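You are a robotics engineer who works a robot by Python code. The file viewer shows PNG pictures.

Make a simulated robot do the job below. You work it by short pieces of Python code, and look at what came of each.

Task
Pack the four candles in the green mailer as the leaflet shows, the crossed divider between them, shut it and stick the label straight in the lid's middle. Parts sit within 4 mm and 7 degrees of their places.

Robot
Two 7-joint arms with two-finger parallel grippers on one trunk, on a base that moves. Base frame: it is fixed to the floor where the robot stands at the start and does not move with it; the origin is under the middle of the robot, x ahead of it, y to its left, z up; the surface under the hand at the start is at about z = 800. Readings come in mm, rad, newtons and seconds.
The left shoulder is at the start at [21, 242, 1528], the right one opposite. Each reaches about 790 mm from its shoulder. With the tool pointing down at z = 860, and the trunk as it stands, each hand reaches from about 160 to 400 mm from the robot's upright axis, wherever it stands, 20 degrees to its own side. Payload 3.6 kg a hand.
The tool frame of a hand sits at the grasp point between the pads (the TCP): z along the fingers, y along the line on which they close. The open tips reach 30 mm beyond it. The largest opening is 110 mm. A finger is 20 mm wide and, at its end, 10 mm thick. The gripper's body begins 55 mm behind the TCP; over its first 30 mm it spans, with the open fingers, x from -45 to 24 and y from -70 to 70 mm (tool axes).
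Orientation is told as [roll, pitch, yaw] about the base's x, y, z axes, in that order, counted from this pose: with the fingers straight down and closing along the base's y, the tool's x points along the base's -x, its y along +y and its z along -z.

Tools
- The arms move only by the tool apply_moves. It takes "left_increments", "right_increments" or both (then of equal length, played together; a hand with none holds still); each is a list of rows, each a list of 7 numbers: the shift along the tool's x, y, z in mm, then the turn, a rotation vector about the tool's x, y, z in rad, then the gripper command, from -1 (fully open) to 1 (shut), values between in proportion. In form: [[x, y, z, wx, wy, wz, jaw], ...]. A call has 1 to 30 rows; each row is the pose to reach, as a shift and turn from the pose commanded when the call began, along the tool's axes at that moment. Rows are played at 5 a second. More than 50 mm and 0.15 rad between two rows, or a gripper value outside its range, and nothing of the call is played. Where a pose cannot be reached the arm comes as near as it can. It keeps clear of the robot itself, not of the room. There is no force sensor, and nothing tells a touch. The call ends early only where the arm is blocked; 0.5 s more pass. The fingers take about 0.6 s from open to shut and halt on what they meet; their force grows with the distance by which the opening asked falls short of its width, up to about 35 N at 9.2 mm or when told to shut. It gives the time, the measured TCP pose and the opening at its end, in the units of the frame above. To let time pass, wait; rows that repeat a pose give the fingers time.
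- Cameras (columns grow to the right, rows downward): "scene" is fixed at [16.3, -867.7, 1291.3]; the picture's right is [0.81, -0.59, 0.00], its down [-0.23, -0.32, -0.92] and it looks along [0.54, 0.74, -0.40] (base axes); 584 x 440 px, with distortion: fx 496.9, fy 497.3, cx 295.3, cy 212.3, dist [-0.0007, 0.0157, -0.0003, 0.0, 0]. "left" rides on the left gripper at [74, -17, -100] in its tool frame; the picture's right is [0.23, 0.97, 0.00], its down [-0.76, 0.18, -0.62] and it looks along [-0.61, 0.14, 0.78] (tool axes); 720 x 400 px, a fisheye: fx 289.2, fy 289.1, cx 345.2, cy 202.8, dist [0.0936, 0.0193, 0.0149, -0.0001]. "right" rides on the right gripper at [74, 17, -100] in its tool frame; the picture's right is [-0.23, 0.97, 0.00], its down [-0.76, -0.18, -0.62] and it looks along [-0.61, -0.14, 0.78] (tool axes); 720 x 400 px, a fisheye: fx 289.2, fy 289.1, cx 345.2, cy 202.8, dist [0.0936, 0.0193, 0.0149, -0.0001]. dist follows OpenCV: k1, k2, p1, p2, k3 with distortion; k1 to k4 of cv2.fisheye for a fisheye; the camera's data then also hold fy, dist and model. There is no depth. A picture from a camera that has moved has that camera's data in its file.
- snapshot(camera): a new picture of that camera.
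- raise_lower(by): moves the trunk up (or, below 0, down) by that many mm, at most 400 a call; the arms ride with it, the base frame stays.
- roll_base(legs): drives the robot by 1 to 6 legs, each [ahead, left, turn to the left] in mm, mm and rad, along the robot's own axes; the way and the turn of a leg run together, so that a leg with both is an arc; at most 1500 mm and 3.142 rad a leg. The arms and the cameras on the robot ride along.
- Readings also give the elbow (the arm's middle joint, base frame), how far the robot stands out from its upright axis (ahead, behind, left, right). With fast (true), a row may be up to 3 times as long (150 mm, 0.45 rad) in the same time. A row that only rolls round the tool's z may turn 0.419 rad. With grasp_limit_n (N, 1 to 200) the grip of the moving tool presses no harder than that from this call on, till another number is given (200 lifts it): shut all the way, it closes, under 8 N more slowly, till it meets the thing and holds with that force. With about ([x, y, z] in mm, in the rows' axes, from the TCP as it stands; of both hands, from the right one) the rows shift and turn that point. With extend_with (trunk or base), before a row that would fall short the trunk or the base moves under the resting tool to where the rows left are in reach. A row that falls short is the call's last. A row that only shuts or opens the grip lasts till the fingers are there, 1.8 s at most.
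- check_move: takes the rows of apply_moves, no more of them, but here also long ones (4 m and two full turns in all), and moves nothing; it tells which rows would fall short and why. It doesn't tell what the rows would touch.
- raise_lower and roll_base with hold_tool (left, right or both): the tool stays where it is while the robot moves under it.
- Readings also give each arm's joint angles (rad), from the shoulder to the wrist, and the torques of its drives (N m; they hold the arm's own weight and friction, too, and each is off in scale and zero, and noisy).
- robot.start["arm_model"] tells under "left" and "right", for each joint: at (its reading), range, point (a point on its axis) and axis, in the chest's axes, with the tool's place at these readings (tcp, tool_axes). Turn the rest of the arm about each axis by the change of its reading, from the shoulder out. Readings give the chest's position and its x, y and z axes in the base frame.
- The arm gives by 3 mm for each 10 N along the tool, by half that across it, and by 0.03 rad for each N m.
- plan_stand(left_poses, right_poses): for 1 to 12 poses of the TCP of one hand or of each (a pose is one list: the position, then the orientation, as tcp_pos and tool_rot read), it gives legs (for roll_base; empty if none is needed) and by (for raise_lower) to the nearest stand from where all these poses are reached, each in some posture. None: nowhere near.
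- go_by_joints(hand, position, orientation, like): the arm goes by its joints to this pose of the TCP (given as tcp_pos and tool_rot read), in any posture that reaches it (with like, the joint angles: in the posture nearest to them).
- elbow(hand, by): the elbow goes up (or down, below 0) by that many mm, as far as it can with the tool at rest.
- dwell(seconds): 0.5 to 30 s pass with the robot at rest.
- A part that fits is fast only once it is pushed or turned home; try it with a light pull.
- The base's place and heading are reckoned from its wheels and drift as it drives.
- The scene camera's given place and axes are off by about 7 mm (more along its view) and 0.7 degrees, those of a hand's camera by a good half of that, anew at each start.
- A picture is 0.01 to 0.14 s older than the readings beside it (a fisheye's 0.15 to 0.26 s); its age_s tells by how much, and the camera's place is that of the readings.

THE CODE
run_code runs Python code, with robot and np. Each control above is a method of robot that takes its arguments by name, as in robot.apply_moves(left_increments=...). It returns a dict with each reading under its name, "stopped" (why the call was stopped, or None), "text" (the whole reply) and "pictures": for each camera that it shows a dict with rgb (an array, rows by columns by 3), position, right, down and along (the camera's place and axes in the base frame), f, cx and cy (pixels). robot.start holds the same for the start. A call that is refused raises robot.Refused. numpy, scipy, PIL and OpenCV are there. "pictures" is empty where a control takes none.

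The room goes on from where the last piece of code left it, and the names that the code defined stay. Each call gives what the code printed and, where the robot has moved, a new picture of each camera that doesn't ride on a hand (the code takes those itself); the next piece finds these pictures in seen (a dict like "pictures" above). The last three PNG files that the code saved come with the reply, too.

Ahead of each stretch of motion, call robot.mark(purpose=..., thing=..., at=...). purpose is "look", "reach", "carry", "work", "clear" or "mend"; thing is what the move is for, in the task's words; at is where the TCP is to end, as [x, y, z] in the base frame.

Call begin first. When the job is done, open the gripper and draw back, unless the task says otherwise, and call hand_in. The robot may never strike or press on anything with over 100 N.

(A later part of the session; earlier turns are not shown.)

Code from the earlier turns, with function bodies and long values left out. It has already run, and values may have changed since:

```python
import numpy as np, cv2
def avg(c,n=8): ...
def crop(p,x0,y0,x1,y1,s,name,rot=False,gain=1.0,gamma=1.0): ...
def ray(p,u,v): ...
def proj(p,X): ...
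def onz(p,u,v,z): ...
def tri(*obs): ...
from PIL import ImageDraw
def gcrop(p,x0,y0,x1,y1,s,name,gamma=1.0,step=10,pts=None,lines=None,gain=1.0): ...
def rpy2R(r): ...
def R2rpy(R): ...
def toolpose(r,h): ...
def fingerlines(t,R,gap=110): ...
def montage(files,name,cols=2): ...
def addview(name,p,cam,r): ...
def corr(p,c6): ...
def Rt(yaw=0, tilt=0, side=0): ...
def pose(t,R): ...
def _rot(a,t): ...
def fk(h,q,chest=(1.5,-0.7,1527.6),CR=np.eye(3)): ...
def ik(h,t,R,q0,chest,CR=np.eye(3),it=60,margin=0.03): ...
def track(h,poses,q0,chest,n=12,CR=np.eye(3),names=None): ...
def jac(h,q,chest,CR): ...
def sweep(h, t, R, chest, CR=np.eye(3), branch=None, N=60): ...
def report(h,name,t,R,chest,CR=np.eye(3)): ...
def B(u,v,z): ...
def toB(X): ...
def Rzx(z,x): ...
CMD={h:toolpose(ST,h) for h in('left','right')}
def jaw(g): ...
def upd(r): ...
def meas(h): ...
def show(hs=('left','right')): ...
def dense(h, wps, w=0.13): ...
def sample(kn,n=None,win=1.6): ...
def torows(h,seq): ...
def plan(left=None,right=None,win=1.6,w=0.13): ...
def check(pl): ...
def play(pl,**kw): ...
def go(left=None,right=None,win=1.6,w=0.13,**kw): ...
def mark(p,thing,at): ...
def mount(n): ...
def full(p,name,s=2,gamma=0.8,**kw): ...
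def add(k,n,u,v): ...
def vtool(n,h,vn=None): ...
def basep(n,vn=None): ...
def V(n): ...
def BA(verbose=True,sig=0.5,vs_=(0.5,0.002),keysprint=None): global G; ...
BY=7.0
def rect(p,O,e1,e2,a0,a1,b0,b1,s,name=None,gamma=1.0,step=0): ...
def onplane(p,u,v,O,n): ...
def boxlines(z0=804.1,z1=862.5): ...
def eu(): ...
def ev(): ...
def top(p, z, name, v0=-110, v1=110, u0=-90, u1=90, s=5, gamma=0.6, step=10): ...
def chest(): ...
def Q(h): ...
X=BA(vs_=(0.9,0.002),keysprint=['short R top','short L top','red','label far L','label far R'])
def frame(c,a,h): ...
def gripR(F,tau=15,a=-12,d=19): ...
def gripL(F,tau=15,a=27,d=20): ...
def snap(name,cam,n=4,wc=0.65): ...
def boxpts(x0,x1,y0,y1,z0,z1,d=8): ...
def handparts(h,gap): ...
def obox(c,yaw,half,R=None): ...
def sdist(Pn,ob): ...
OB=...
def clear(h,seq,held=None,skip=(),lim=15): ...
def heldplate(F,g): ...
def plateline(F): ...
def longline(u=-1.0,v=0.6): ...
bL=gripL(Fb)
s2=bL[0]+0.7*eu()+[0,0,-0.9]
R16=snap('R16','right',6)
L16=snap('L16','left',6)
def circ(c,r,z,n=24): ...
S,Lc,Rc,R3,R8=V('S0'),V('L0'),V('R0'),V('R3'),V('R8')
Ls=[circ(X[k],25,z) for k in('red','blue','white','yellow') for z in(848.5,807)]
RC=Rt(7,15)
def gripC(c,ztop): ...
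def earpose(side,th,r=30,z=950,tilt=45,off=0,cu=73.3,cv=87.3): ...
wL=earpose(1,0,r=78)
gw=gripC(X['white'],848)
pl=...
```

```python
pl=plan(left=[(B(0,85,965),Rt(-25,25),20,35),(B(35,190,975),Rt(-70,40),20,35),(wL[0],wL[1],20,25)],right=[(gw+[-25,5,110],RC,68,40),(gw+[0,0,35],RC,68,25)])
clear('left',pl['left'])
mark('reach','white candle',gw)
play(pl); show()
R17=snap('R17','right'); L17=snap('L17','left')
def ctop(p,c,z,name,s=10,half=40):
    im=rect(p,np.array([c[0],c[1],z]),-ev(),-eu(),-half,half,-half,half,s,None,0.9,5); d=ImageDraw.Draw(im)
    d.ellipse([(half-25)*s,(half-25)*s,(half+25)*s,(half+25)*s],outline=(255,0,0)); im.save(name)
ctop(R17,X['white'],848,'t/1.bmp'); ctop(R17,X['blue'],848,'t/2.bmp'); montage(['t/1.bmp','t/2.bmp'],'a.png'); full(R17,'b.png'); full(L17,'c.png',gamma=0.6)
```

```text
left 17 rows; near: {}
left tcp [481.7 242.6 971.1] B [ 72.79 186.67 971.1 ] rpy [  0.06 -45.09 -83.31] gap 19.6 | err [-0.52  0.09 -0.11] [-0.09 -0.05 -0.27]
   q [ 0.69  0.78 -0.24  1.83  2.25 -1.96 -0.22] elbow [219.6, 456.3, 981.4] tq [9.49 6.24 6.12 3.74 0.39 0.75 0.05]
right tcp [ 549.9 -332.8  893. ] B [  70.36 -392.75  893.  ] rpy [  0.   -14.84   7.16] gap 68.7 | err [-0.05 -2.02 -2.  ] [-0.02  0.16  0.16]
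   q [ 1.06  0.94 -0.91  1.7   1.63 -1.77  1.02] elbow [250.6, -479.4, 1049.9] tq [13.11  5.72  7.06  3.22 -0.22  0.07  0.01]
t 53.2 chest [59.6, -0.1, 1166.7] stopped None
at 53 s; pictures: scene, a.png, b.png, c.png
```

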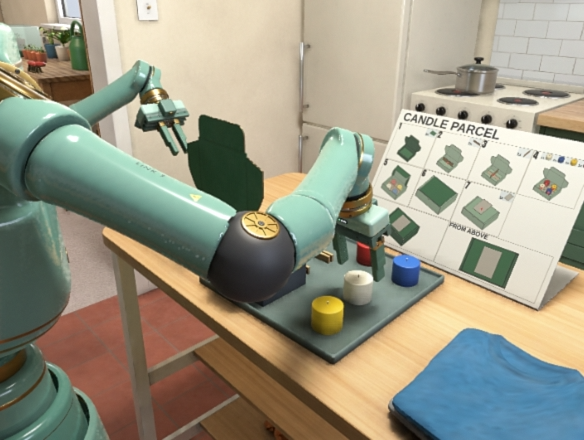

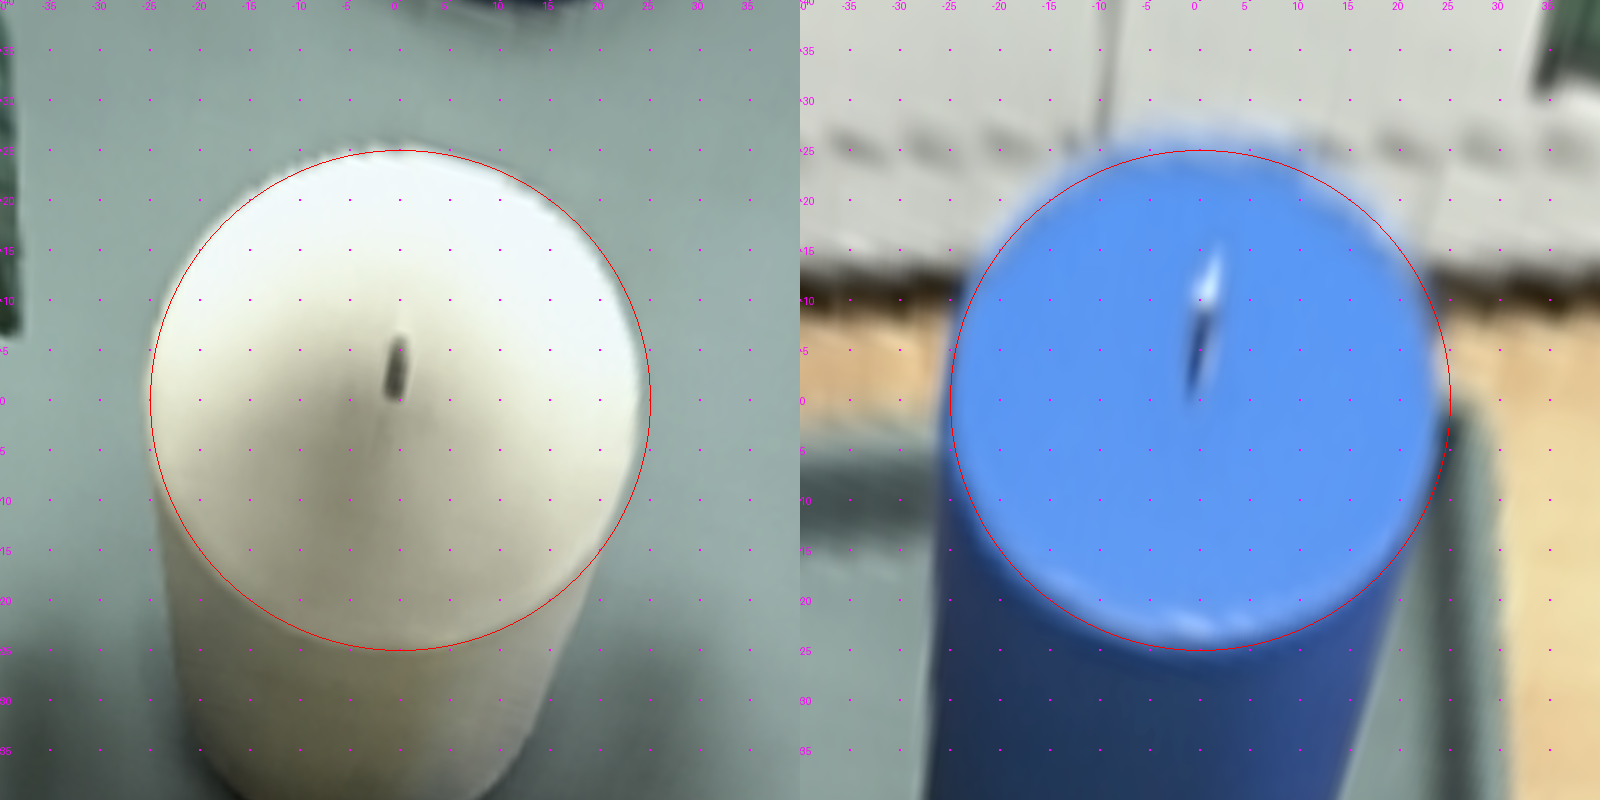

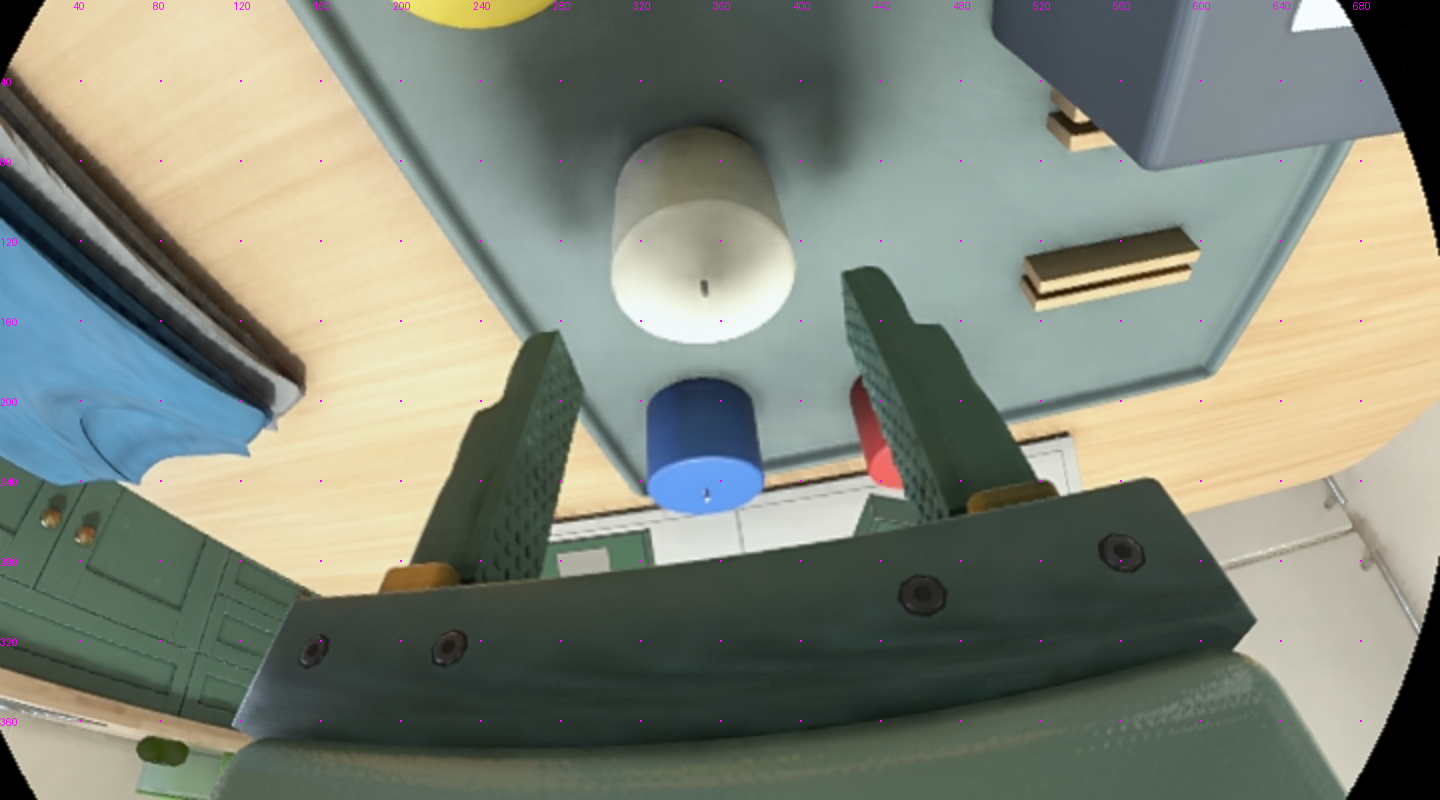

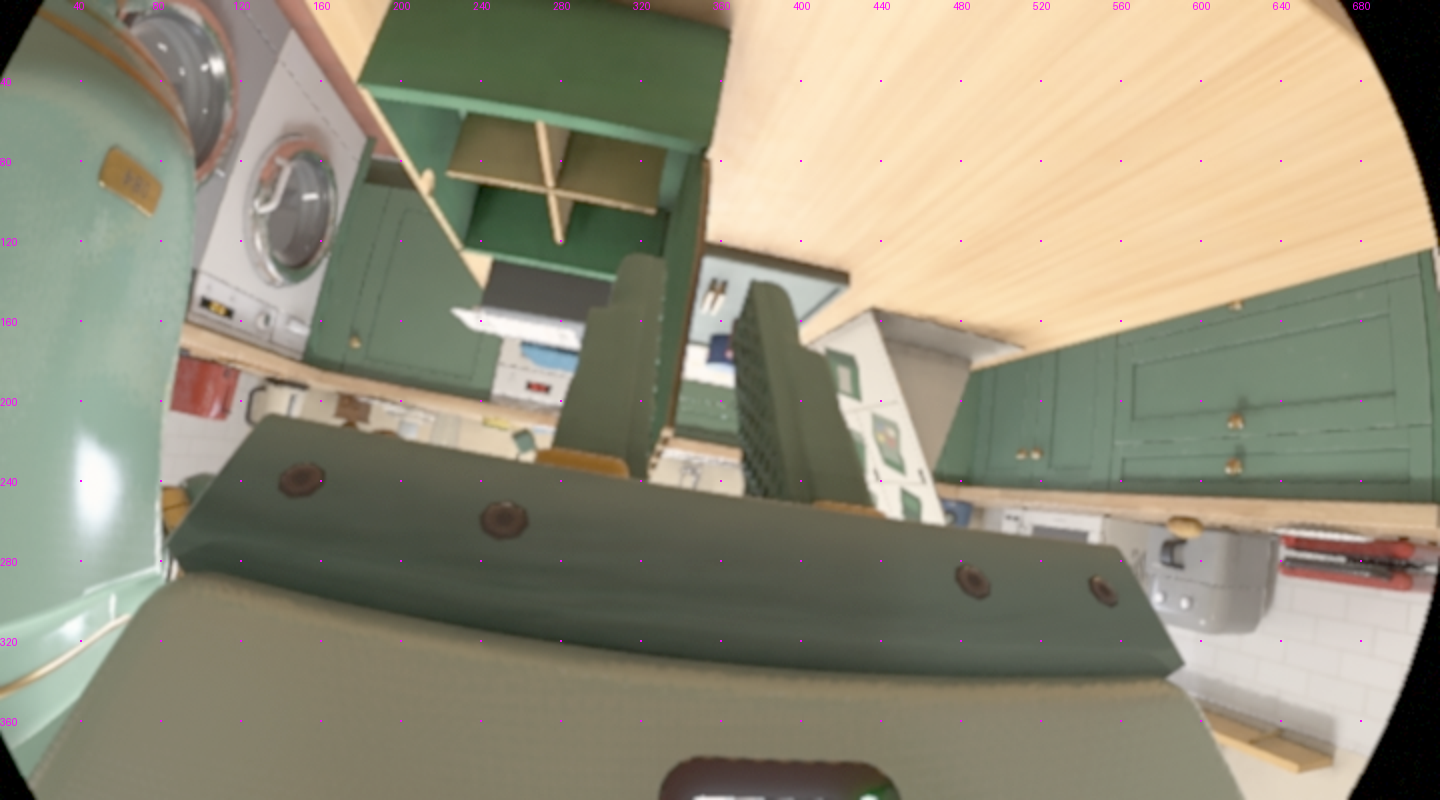

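```python
CELL={'white':(-33.3,42.4),'blue':(-33.3,-42.4),'yellow':(33.3,-42.4),'red':(33.3,42.4)}
HC=(np.array([[25*np.cos(a),25*np.sin(a),z] for a in np.linspace(0,6.28,24) for z in(-52,-32,-12)])+5.5*eu())@RC
def pickC(k,c):
    g=gripC(c,848); mark('reach',k+' candle',g)
    go(right=[(g,RC,68,14),(None,None,68,10,0.4),(None,None,42,10,1.5),(None,None,42,10,1.2)],win=1); return g
def carryplan(k,g,hover=7):
    u,v=CELL[k]; p=gripC(B(u,v,0),844)
    wp=[(g+[0,0,25],RC,42,15),(g+[-20,5,85],RC,42,35)]
    if g[0]>520: wp+=[((475,-205,957),RC,42,45)]
    wp+=[(B(min(u,0)-8,-130,955),RC,42,45),(p+[0,0,80]-3*eu(),RC,42,40),(p+[0,0,50],RC,42,20),(p+[0,0,hover],RC,42,13)]
    pl=plan(right=wp); clear('right',pl['right'],HC,skip=(k,'table')); return pl,p
cw=X['white']+0.6*ev()+0.5*eu()
g=pickC('white',cw)
pl,p=carryplan('white',g); check(pl)
R18=snap('R18','right'); ctop(R18,cw,848,'a.png')
```

```text
right tcp [ 551.1 -331.3  860.1] B [  71.73 -391.41  860.1 ] rpy [ -0.29 -15.01   7.28] gap 48.2 | err [ 0.73 -1.17  0.1 ] [-0.27 -0.05  0.2 ]
   q [ 1.    0.91 -0.92  1.66  1.54 -1.68  0.98] elbow [244.6, -476.0, 1035.2] tq [13.43  5.79  6.82  3.08  0.01 -0.08 -0.08]
t 55.1 chest [59.7, -0.1, 1166.7] stopped None
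right 21 rows; near: {('held', 'front'): (12.4, 15), ('held', 'long'): (6.2, 20), ('f2', 'short'): (9.8, 20), ('f1', 'wallL'): (12.3, 20)}
21 rows: every row is in reach
at 55 s; pictures: scene, a.png
```

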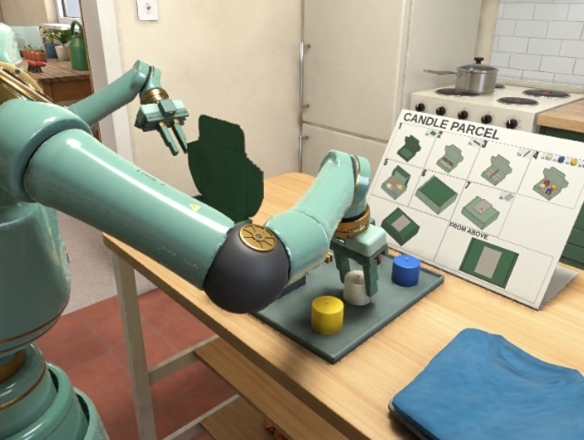

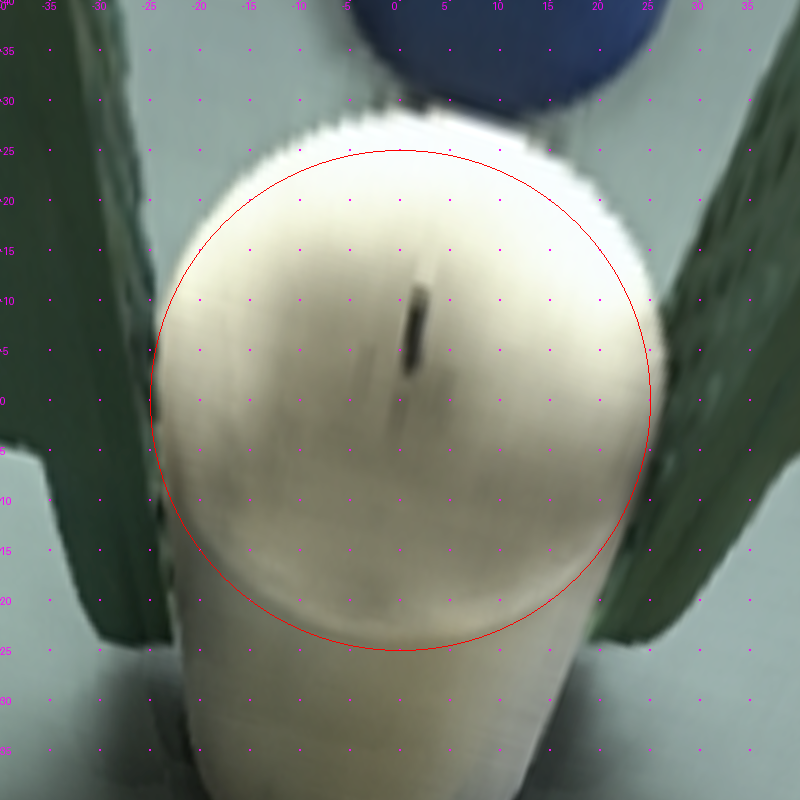

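```python
mark('carry','white candle',p)
play(pl); show(['right'])
R19=snap('R19','right'); L19=snap('L19','left',8)
def cellview(k,pr,pl_,z,name='a.png'):
    u,v=CELL[k]; c=B(u,v,0)
    cross=[[B(-1.4,-79,851.5),B(-1.4,79,851.5)],[B(-61.3,0,851.5),B(60.7,0,851.5)]]
    Ls=[circ(c,25,z),circ(c,25,z-40),[B(u,v,z),B(u,v,z+6)]]+cross+[boxlines()[0]]
    gcrop(pr,180,0,560,290,3,'t/1.bmp',gamma=0.7,lines=Ls); gcrop(pl_,170,20,360,150,6,'t/2.bmp',gamma=0.7,lines=Ls); montage(['t/1.bmp','t/2.bmp'],name,1)
cellview('white',R19,L19,851)
```

```text
right tcp [387.6  86.7 863.4] B [-39.61  43.4  863.4 ] rpy [  0.   -15.13   7.05] gap 48.2 | err [-0.92  0.89  0.4 ] [ 0.02 -0.13  0.05]
   q [ 1.26 -0.02 -1.52  1.75  1.57 -2.11  2.29] elbow [357.4, -208.8, 1021.4] tq [13.35 -3.76  6.21  3.92 -0.36 -0.23 -0.06]
t 59.6 chest [59.7, 0.2, 1166.5] stopped None
at 60 s; pictures: scene, a.png
```

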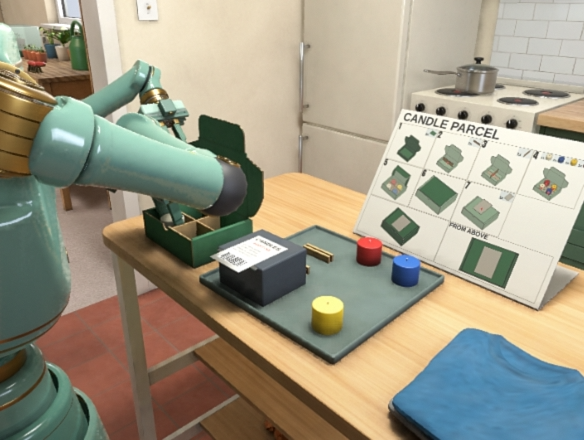

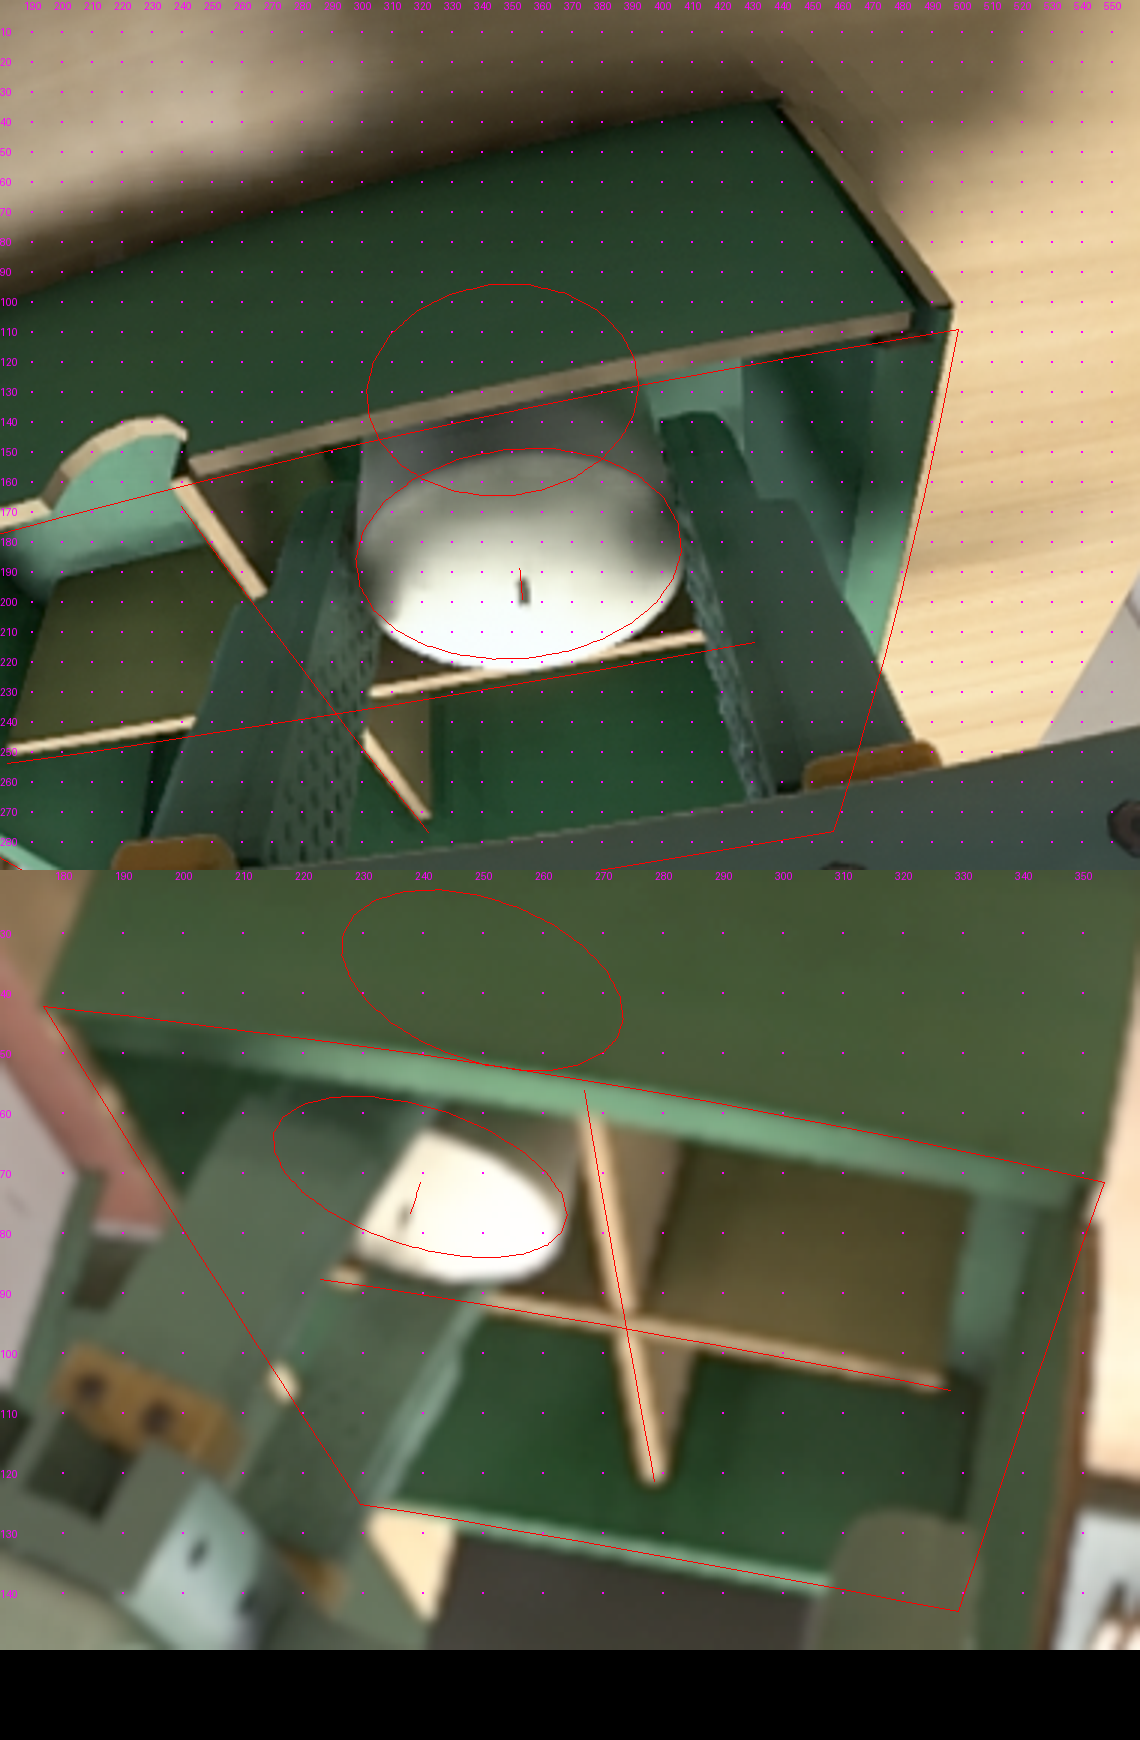

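```python
pw=p+[0,0,7-11.8]+0.6*eu()
mark('carry','white candle',pw)
go(right=[(pw,RC,42,6)],win=1)
R20=snap('R20','right'); L20=snap('L20','left',8); cellview('white',R20,L20,844)
```

```text
right tcp [389.1  87.1 854.5] B [-38.07  43.61 854.5 ] rpy [  0.   -15.13   7.05] gap 48.2 | err [-0.02  1.22  3.3 ] [ 0.02 -0.13  0.05]
   q [ 1.24 -0.01 -1.53  1.73  1.53 -2.09  2.26] elbow [355.0, -209.4, 1016.9] tq [10.48 -4.09  4.38  3.12  0.25  0.35  0.  ]
t 60.4 chest [59.3, -0.5, 1168.4] stopped None
at 60 s; pictures: scene, a.png
```

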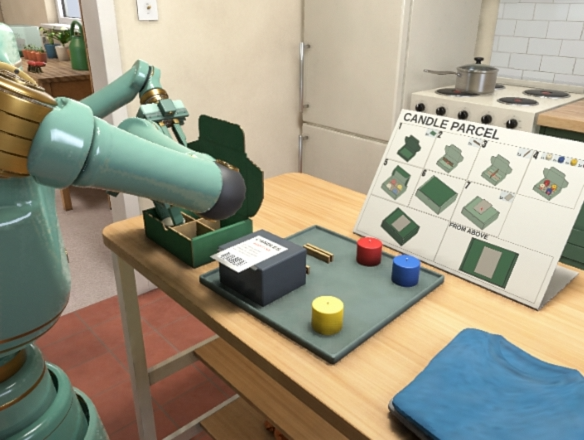

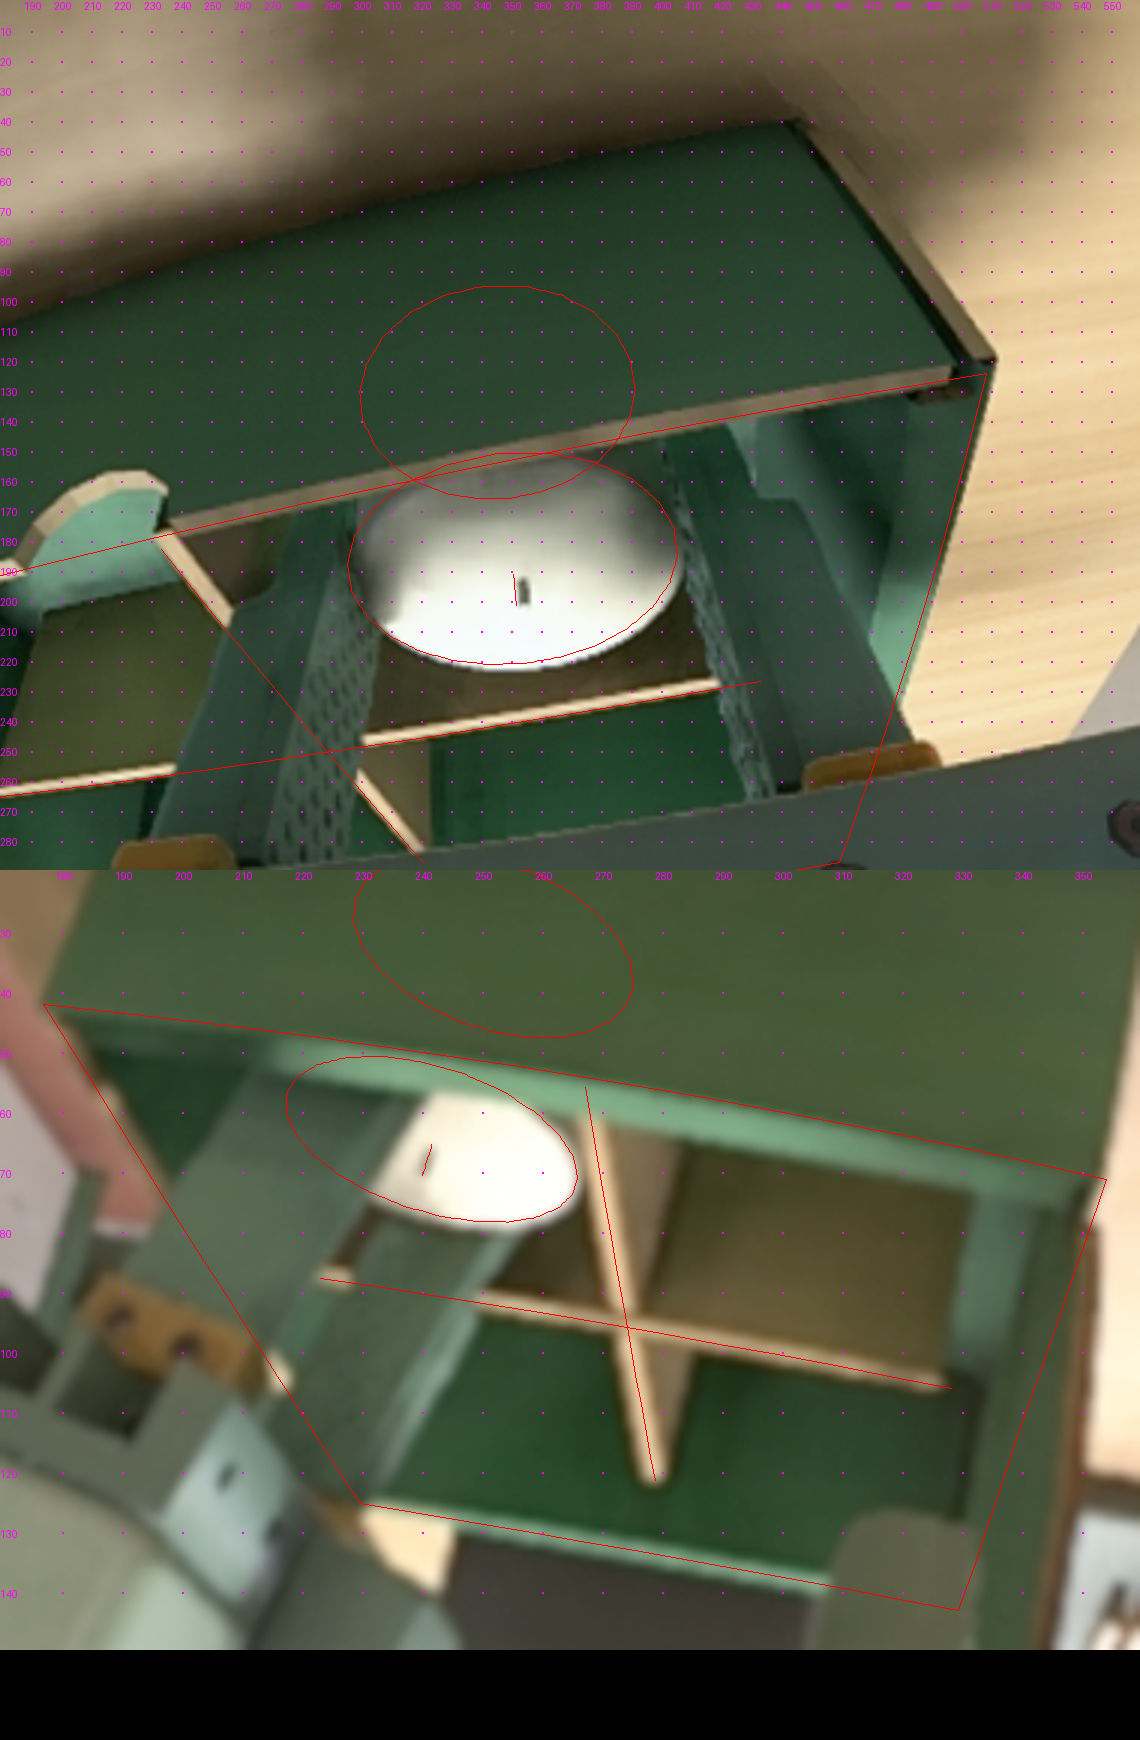

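```python
def gripC(c,ztop): return np.array([c[0],c[1],ztop+14])-5.5*eu()
HC=(np.array([[25*np.cos(a),25*np.sin(a),z] for a in np.linspace(0,6.28,24) for z in(-54,-34,-14)])+5.5*eu())@RC
def release(k,pz,gap=54):
    mark('clear',k+' candle',pz+[0,0,45])
    go(right=[(pz,RC,42,4),(None,None,gap,10,1),(None,None,gap,10,1),(pz+[0,0,22],RC,gap,11),(pz+[0,0,45],RC,gap,22)],win=0.8)
def tonext(k,c):
    g=gripC(c,848); t=CMD['right'][0]; u=toB(t)[0]
    wp=[(t+[0,0,30]-5*eu(),RC,60,30),(B(min(u,0)-8,-130,945),RC,68,45)]
    if g[0]>520: wp+=[((480,-215,945),RC,68,45)]
    wp+=[(g+[-12,5,70],RC,68,45),(g+[0,0,33],RC,68,22)]
    pl=plan(right=wp); clear('right',pl['right'],skip=(k,)); return pl,g
release('white',pw+[0,0,3.6],53.5)
R21=snap('R21','right'); L21=snap('L21','left',8); cellview('white',R21,L21,845)
OB['white']=obox(B(*CELL['white'],824),0,(24,24,21))
cb=X['blue']+0.5*ev()
pl,g=tonext('blue',cb); check(pl)
```

```text
right tcp [387.5  86.4 900.2] B [-39.74  43.11 900.2 ] rpy [  0.   -15.01   6.93] gap 53.5 | err [-1.62  0.52  0.4 ] [ 0.   -0.01 -0.07]
   q [ 1.34 -0.02 -1.49  1.79  1.7  -2.18  2.36] elbow [366.9, -206.7, 1048.8] tq [13.19 -3.48  6.56  2.69 -0.22 -0.34  0.  ]
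t 62.4 chest [59.8, 0.2, 1166.4] stopped None
right 17 rows; near: {}
17 rows: every row is in reach
at 62 s; pictures: scene, a.png
```

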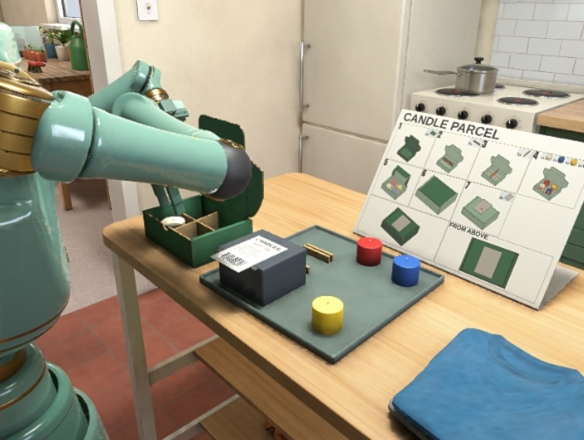

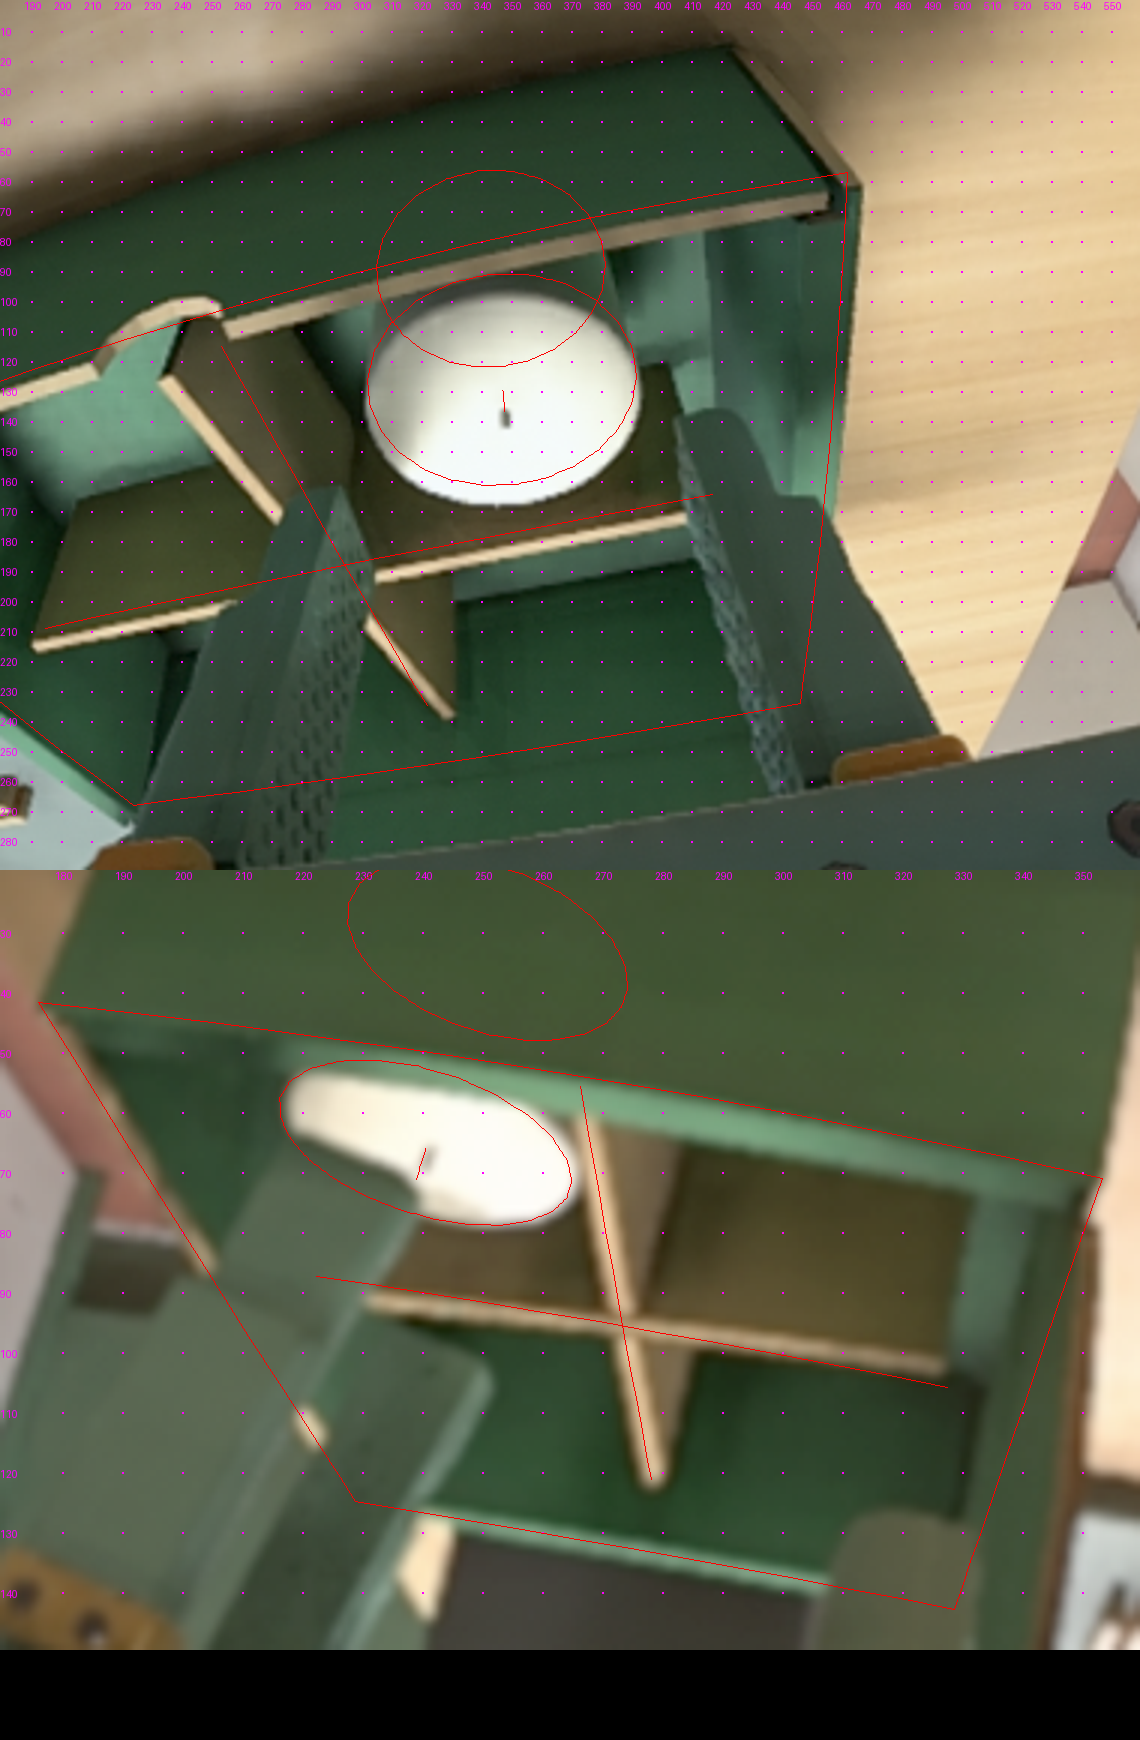

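```python
r=robot.snapshot(camera='right'); print(r['pictures']['right']['age_s'], np.abs(r['pictures']['right']['rgb'].astype(float)-R21['rgb']).mean())
R22=snap('R22','right',6); L22=snap('L22','left',8)
top(R22,851.5,'t/1.bmp',s=5,u0=-85,u1=85,v0=-100,v1=100); top(L22,851.5,'t/2.bmp',s=5,u0=-85,u1=85,v0=-100,v1=100)
montage(['t/1.bmp','t/2.bmp'],'a.png',1)
```

```text
0.228 1.6267951388888888
at 62 s; pictures: a.png
```

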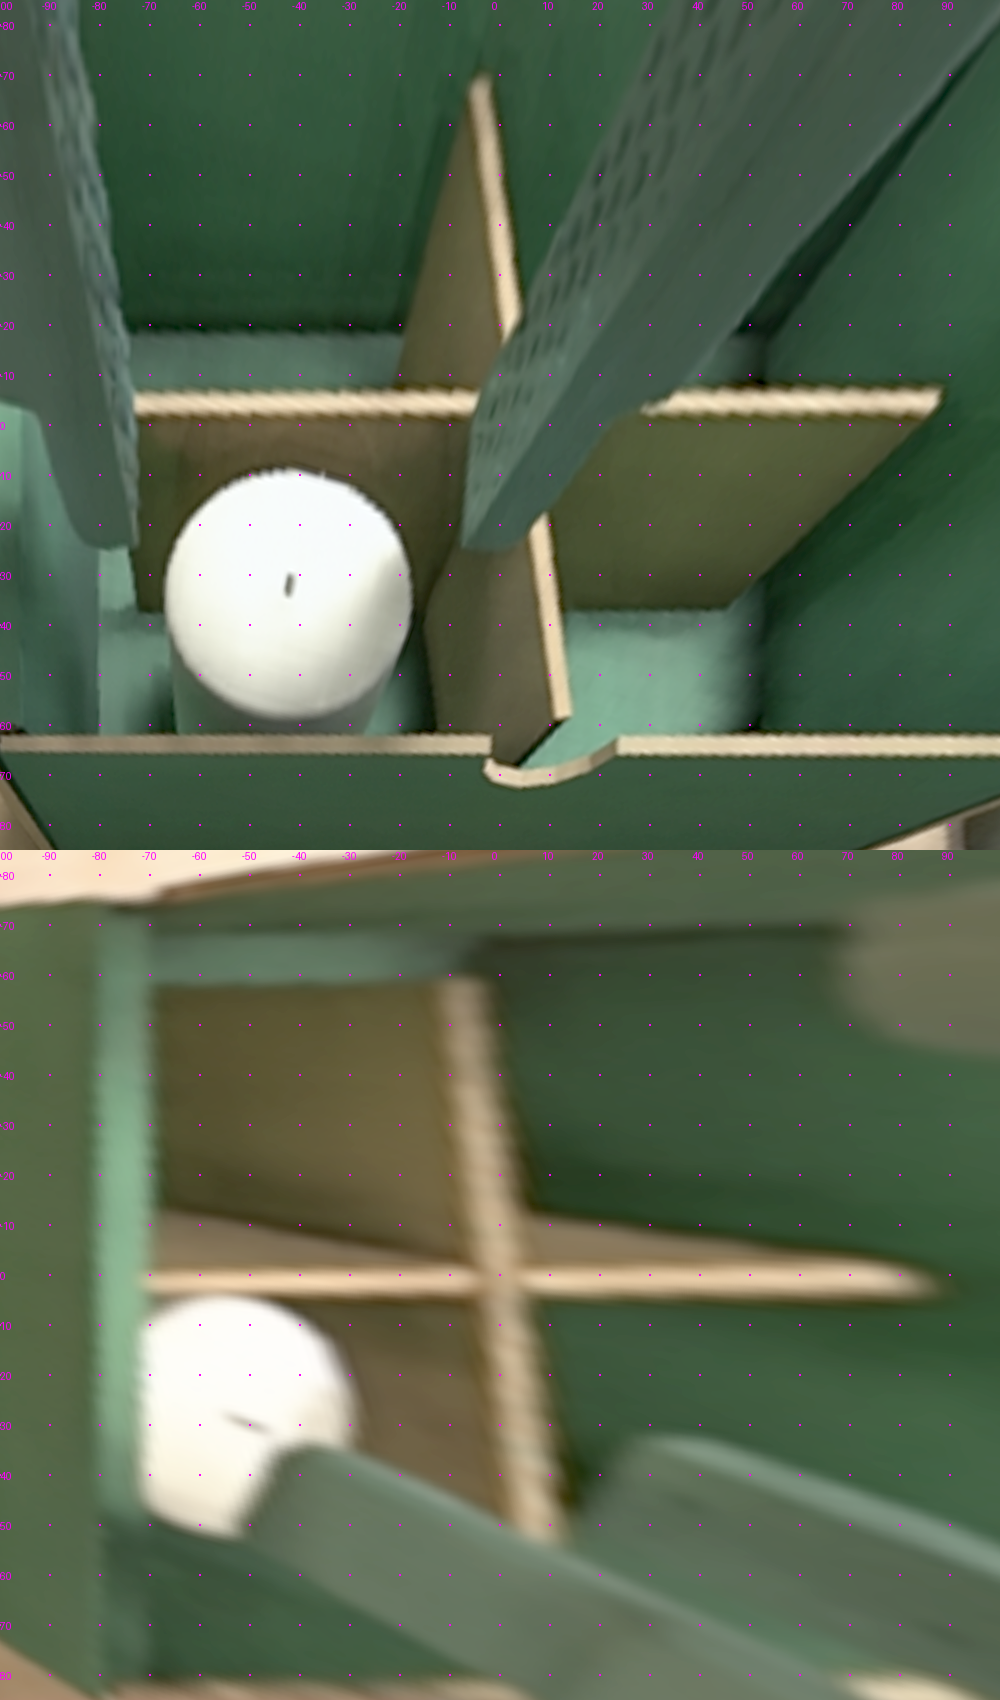

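```python
_sample=sample
def sample(kn,n=None,win=1.6):
    out=_sample(kn,n,win); gs=[o[2] for o in out]; g0=kn[3][0]
    # no opening changes of under 3.5 mm from row to row
    tg=list(gs); cur=g0
    for i in range(len(gs)):
        j=i
        while j+1<len(gs) and abs(gs[j+1]-gs[j])>1e-6: j+=1
        want=gs[j] if abs(gs[j]-gs[i])<3.5 else gs[i]
        if abs(want-cur)>=3.5 or (abs(want-gs[j])<1e-6 and abs(want-cur)>1e-6): cur=want
        tg[i]=cur
    return [(t,R,g) for (t,R,_),g in zip(out,tg)]
def griprows(h,gs,**kw):
    t,R=CMD[h]; return play({h:[(t,R,g) for g in gs]},**kw)
def settle(pl,n=1): return {h:s+[s[-1]]*n for h,s in pl.items()}
pp=B(30,0,865.5)
pl=plan(right=[(B(-10,12,905),RC,26,25),(pp+[0,0,25],RC,26,20),(pp,RC,26,12)]); print([round(s[2],1) for s in pl['right']])
clear('right',pl['right'])
mark('mend','short divider (square it again)',pp)
play(pl); griprows('right',[21,16,12,8,4.5,0,0]); show(['right'])
R23=snap('R23','right',4); L23=snap('L23','left',8)
top(R23,851.5,'t/1.bmp',s=5,u0=-85,u1=85,v0=-100,v1=100); top(L23,851.5,'t/2.bmp',s=5,u0=-85,u1=85,v0=-100,v1=100)
montage(['t/1.bmp','t/2.bmp'],'a.png',1)
```

```text
[48.7, 35.9, 26.0, 26.0, 26.0, 26.0, 26.0, 26.0]
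right 8 rows; near: {('f1', 'short'): (11.4, 7), ('f2', 'short'): (11.4, 5), ('body', 'lid'): (11.1, 5), ('body', 'ears'): (11.1, 5)}
right tcp [460.2  52.5 866.1] B [ 28.28   0.61 866.1 ] rpy [  0.46 -15.13   7.05] gap 2.0 | err [-1.78  0.39  0.6 ] [ 0.45 -0.07  0.17]
   q [ 1.24  0.08 -1.39  1.63  1.5  -2.03  2.  ] elbow [358.1, -238.6, 1018.4] tq [13.29 -2.38  6.26  3.15 -0.27 -0.19 -0.04]
t 66.2 chest [59.2, -0.2, 1167.0] stopped None
at 66 s; pictures: scene, a.png
```

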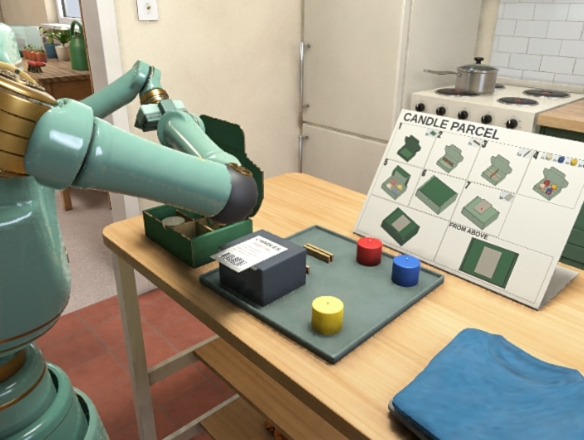

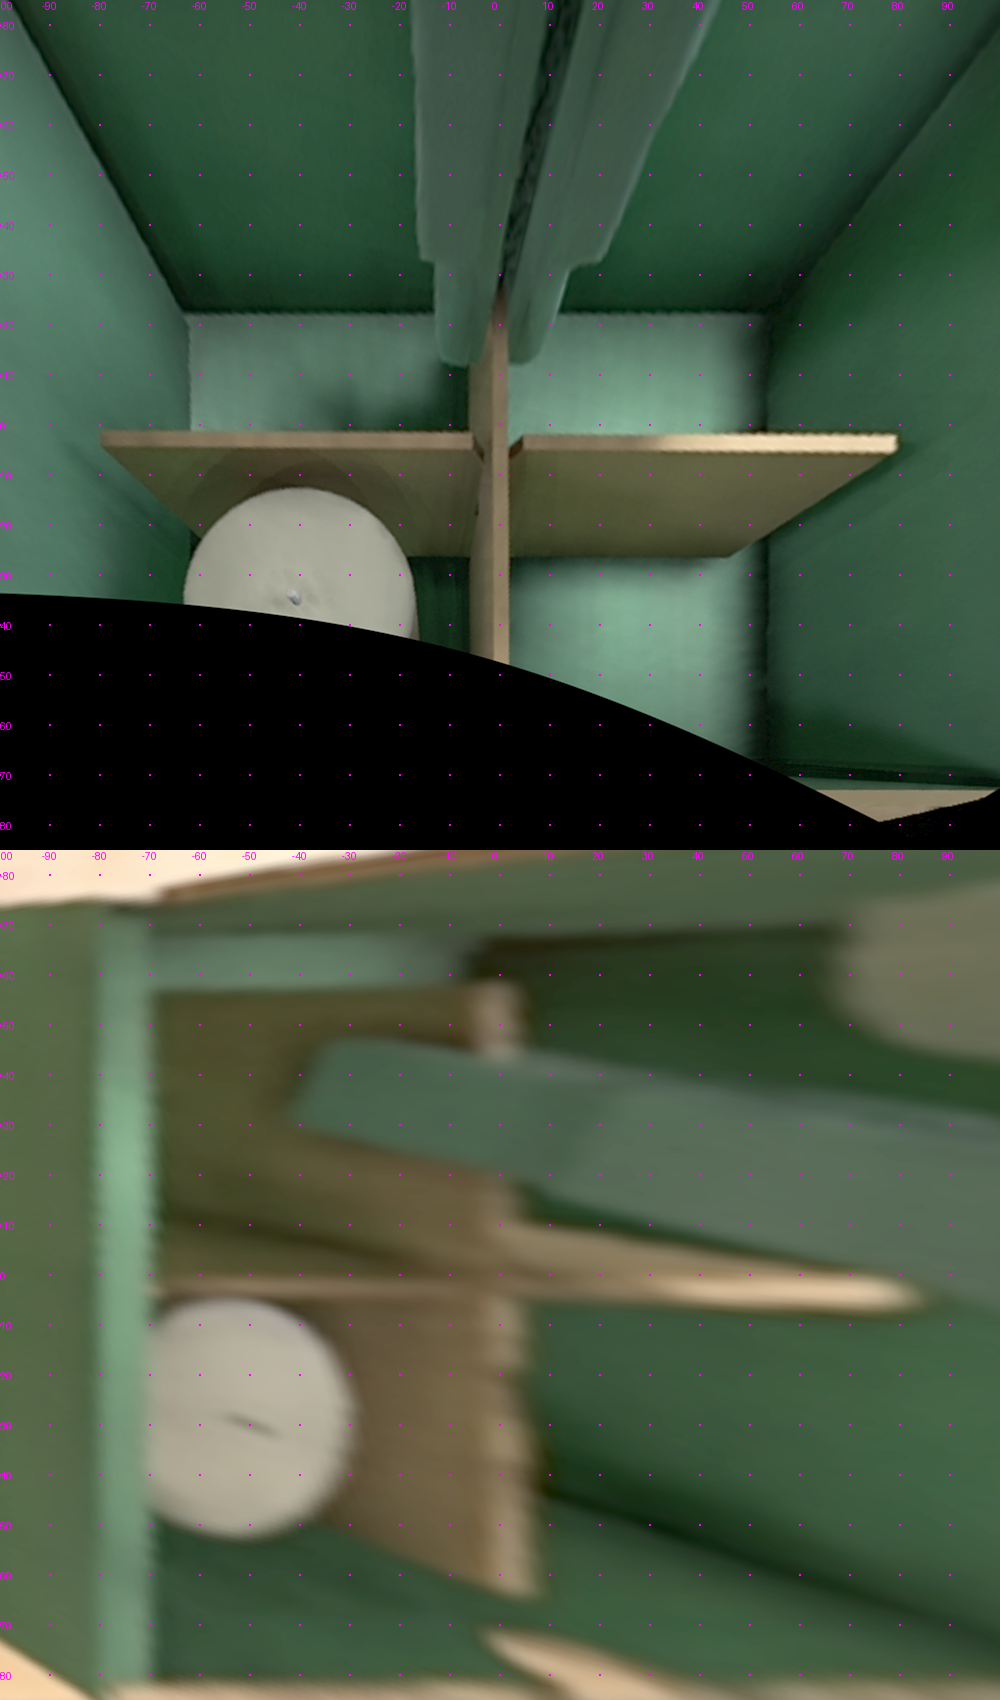

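```python
mark('mend','crossed divider (centre it)',pp+1.4*eu())
q=pp+1.4*eu()
play({'right':[(pp+0.7*eu(),RC,0),(q,RC,0),(q,RC,0),(q,RC,0),(q,RC,14),(q,RC,14)]})
mark('clear','crossed divider',q+[0,0,45])
play(settle(plan(right=[(q+[0,0,22],RC,14,11),(q+[0,0,45]-6*eu(),RC,14,22)],win=0.8))); show(['right'])
R24=snap('R24','right',4); L24=snap('L24','left',8)
def both(pr,pl_,z=851.5,name='a.png'):
    top(pr,z,'t/1.bmp',s=5,u0=-85,u1=85,v0=-105,v1=105); top(pl_,z,'t/2.bmp',s=5,u0=-85,u1=85,v0=-105,v1=105)
    montage(['t/1.bmp','t/2.bmp'],name,1)
both(R24,L24)
```

```text
right tcp [457.4  51.4 911.2] B [ 25.37  -0.14 911.2 ] rpy [ -0.11 -14.67   7.05] gap 13.8 | err [-0.01 -0.15  0.7 ] [-0.15  0.32  0.02]
   q [ 1.35  0.08 -1.38  1.69  1.68 -2.13  2.1 ] elbow [373.2, -238.5, 1048.4] tq [14.45 -2.55  6.43  2.84 -0.24 -0.25 -0.07]
t 69.3 chest [59.4, -0.2, 1167.0] stopped None
at 69 s; pictures: scene, a.png
```

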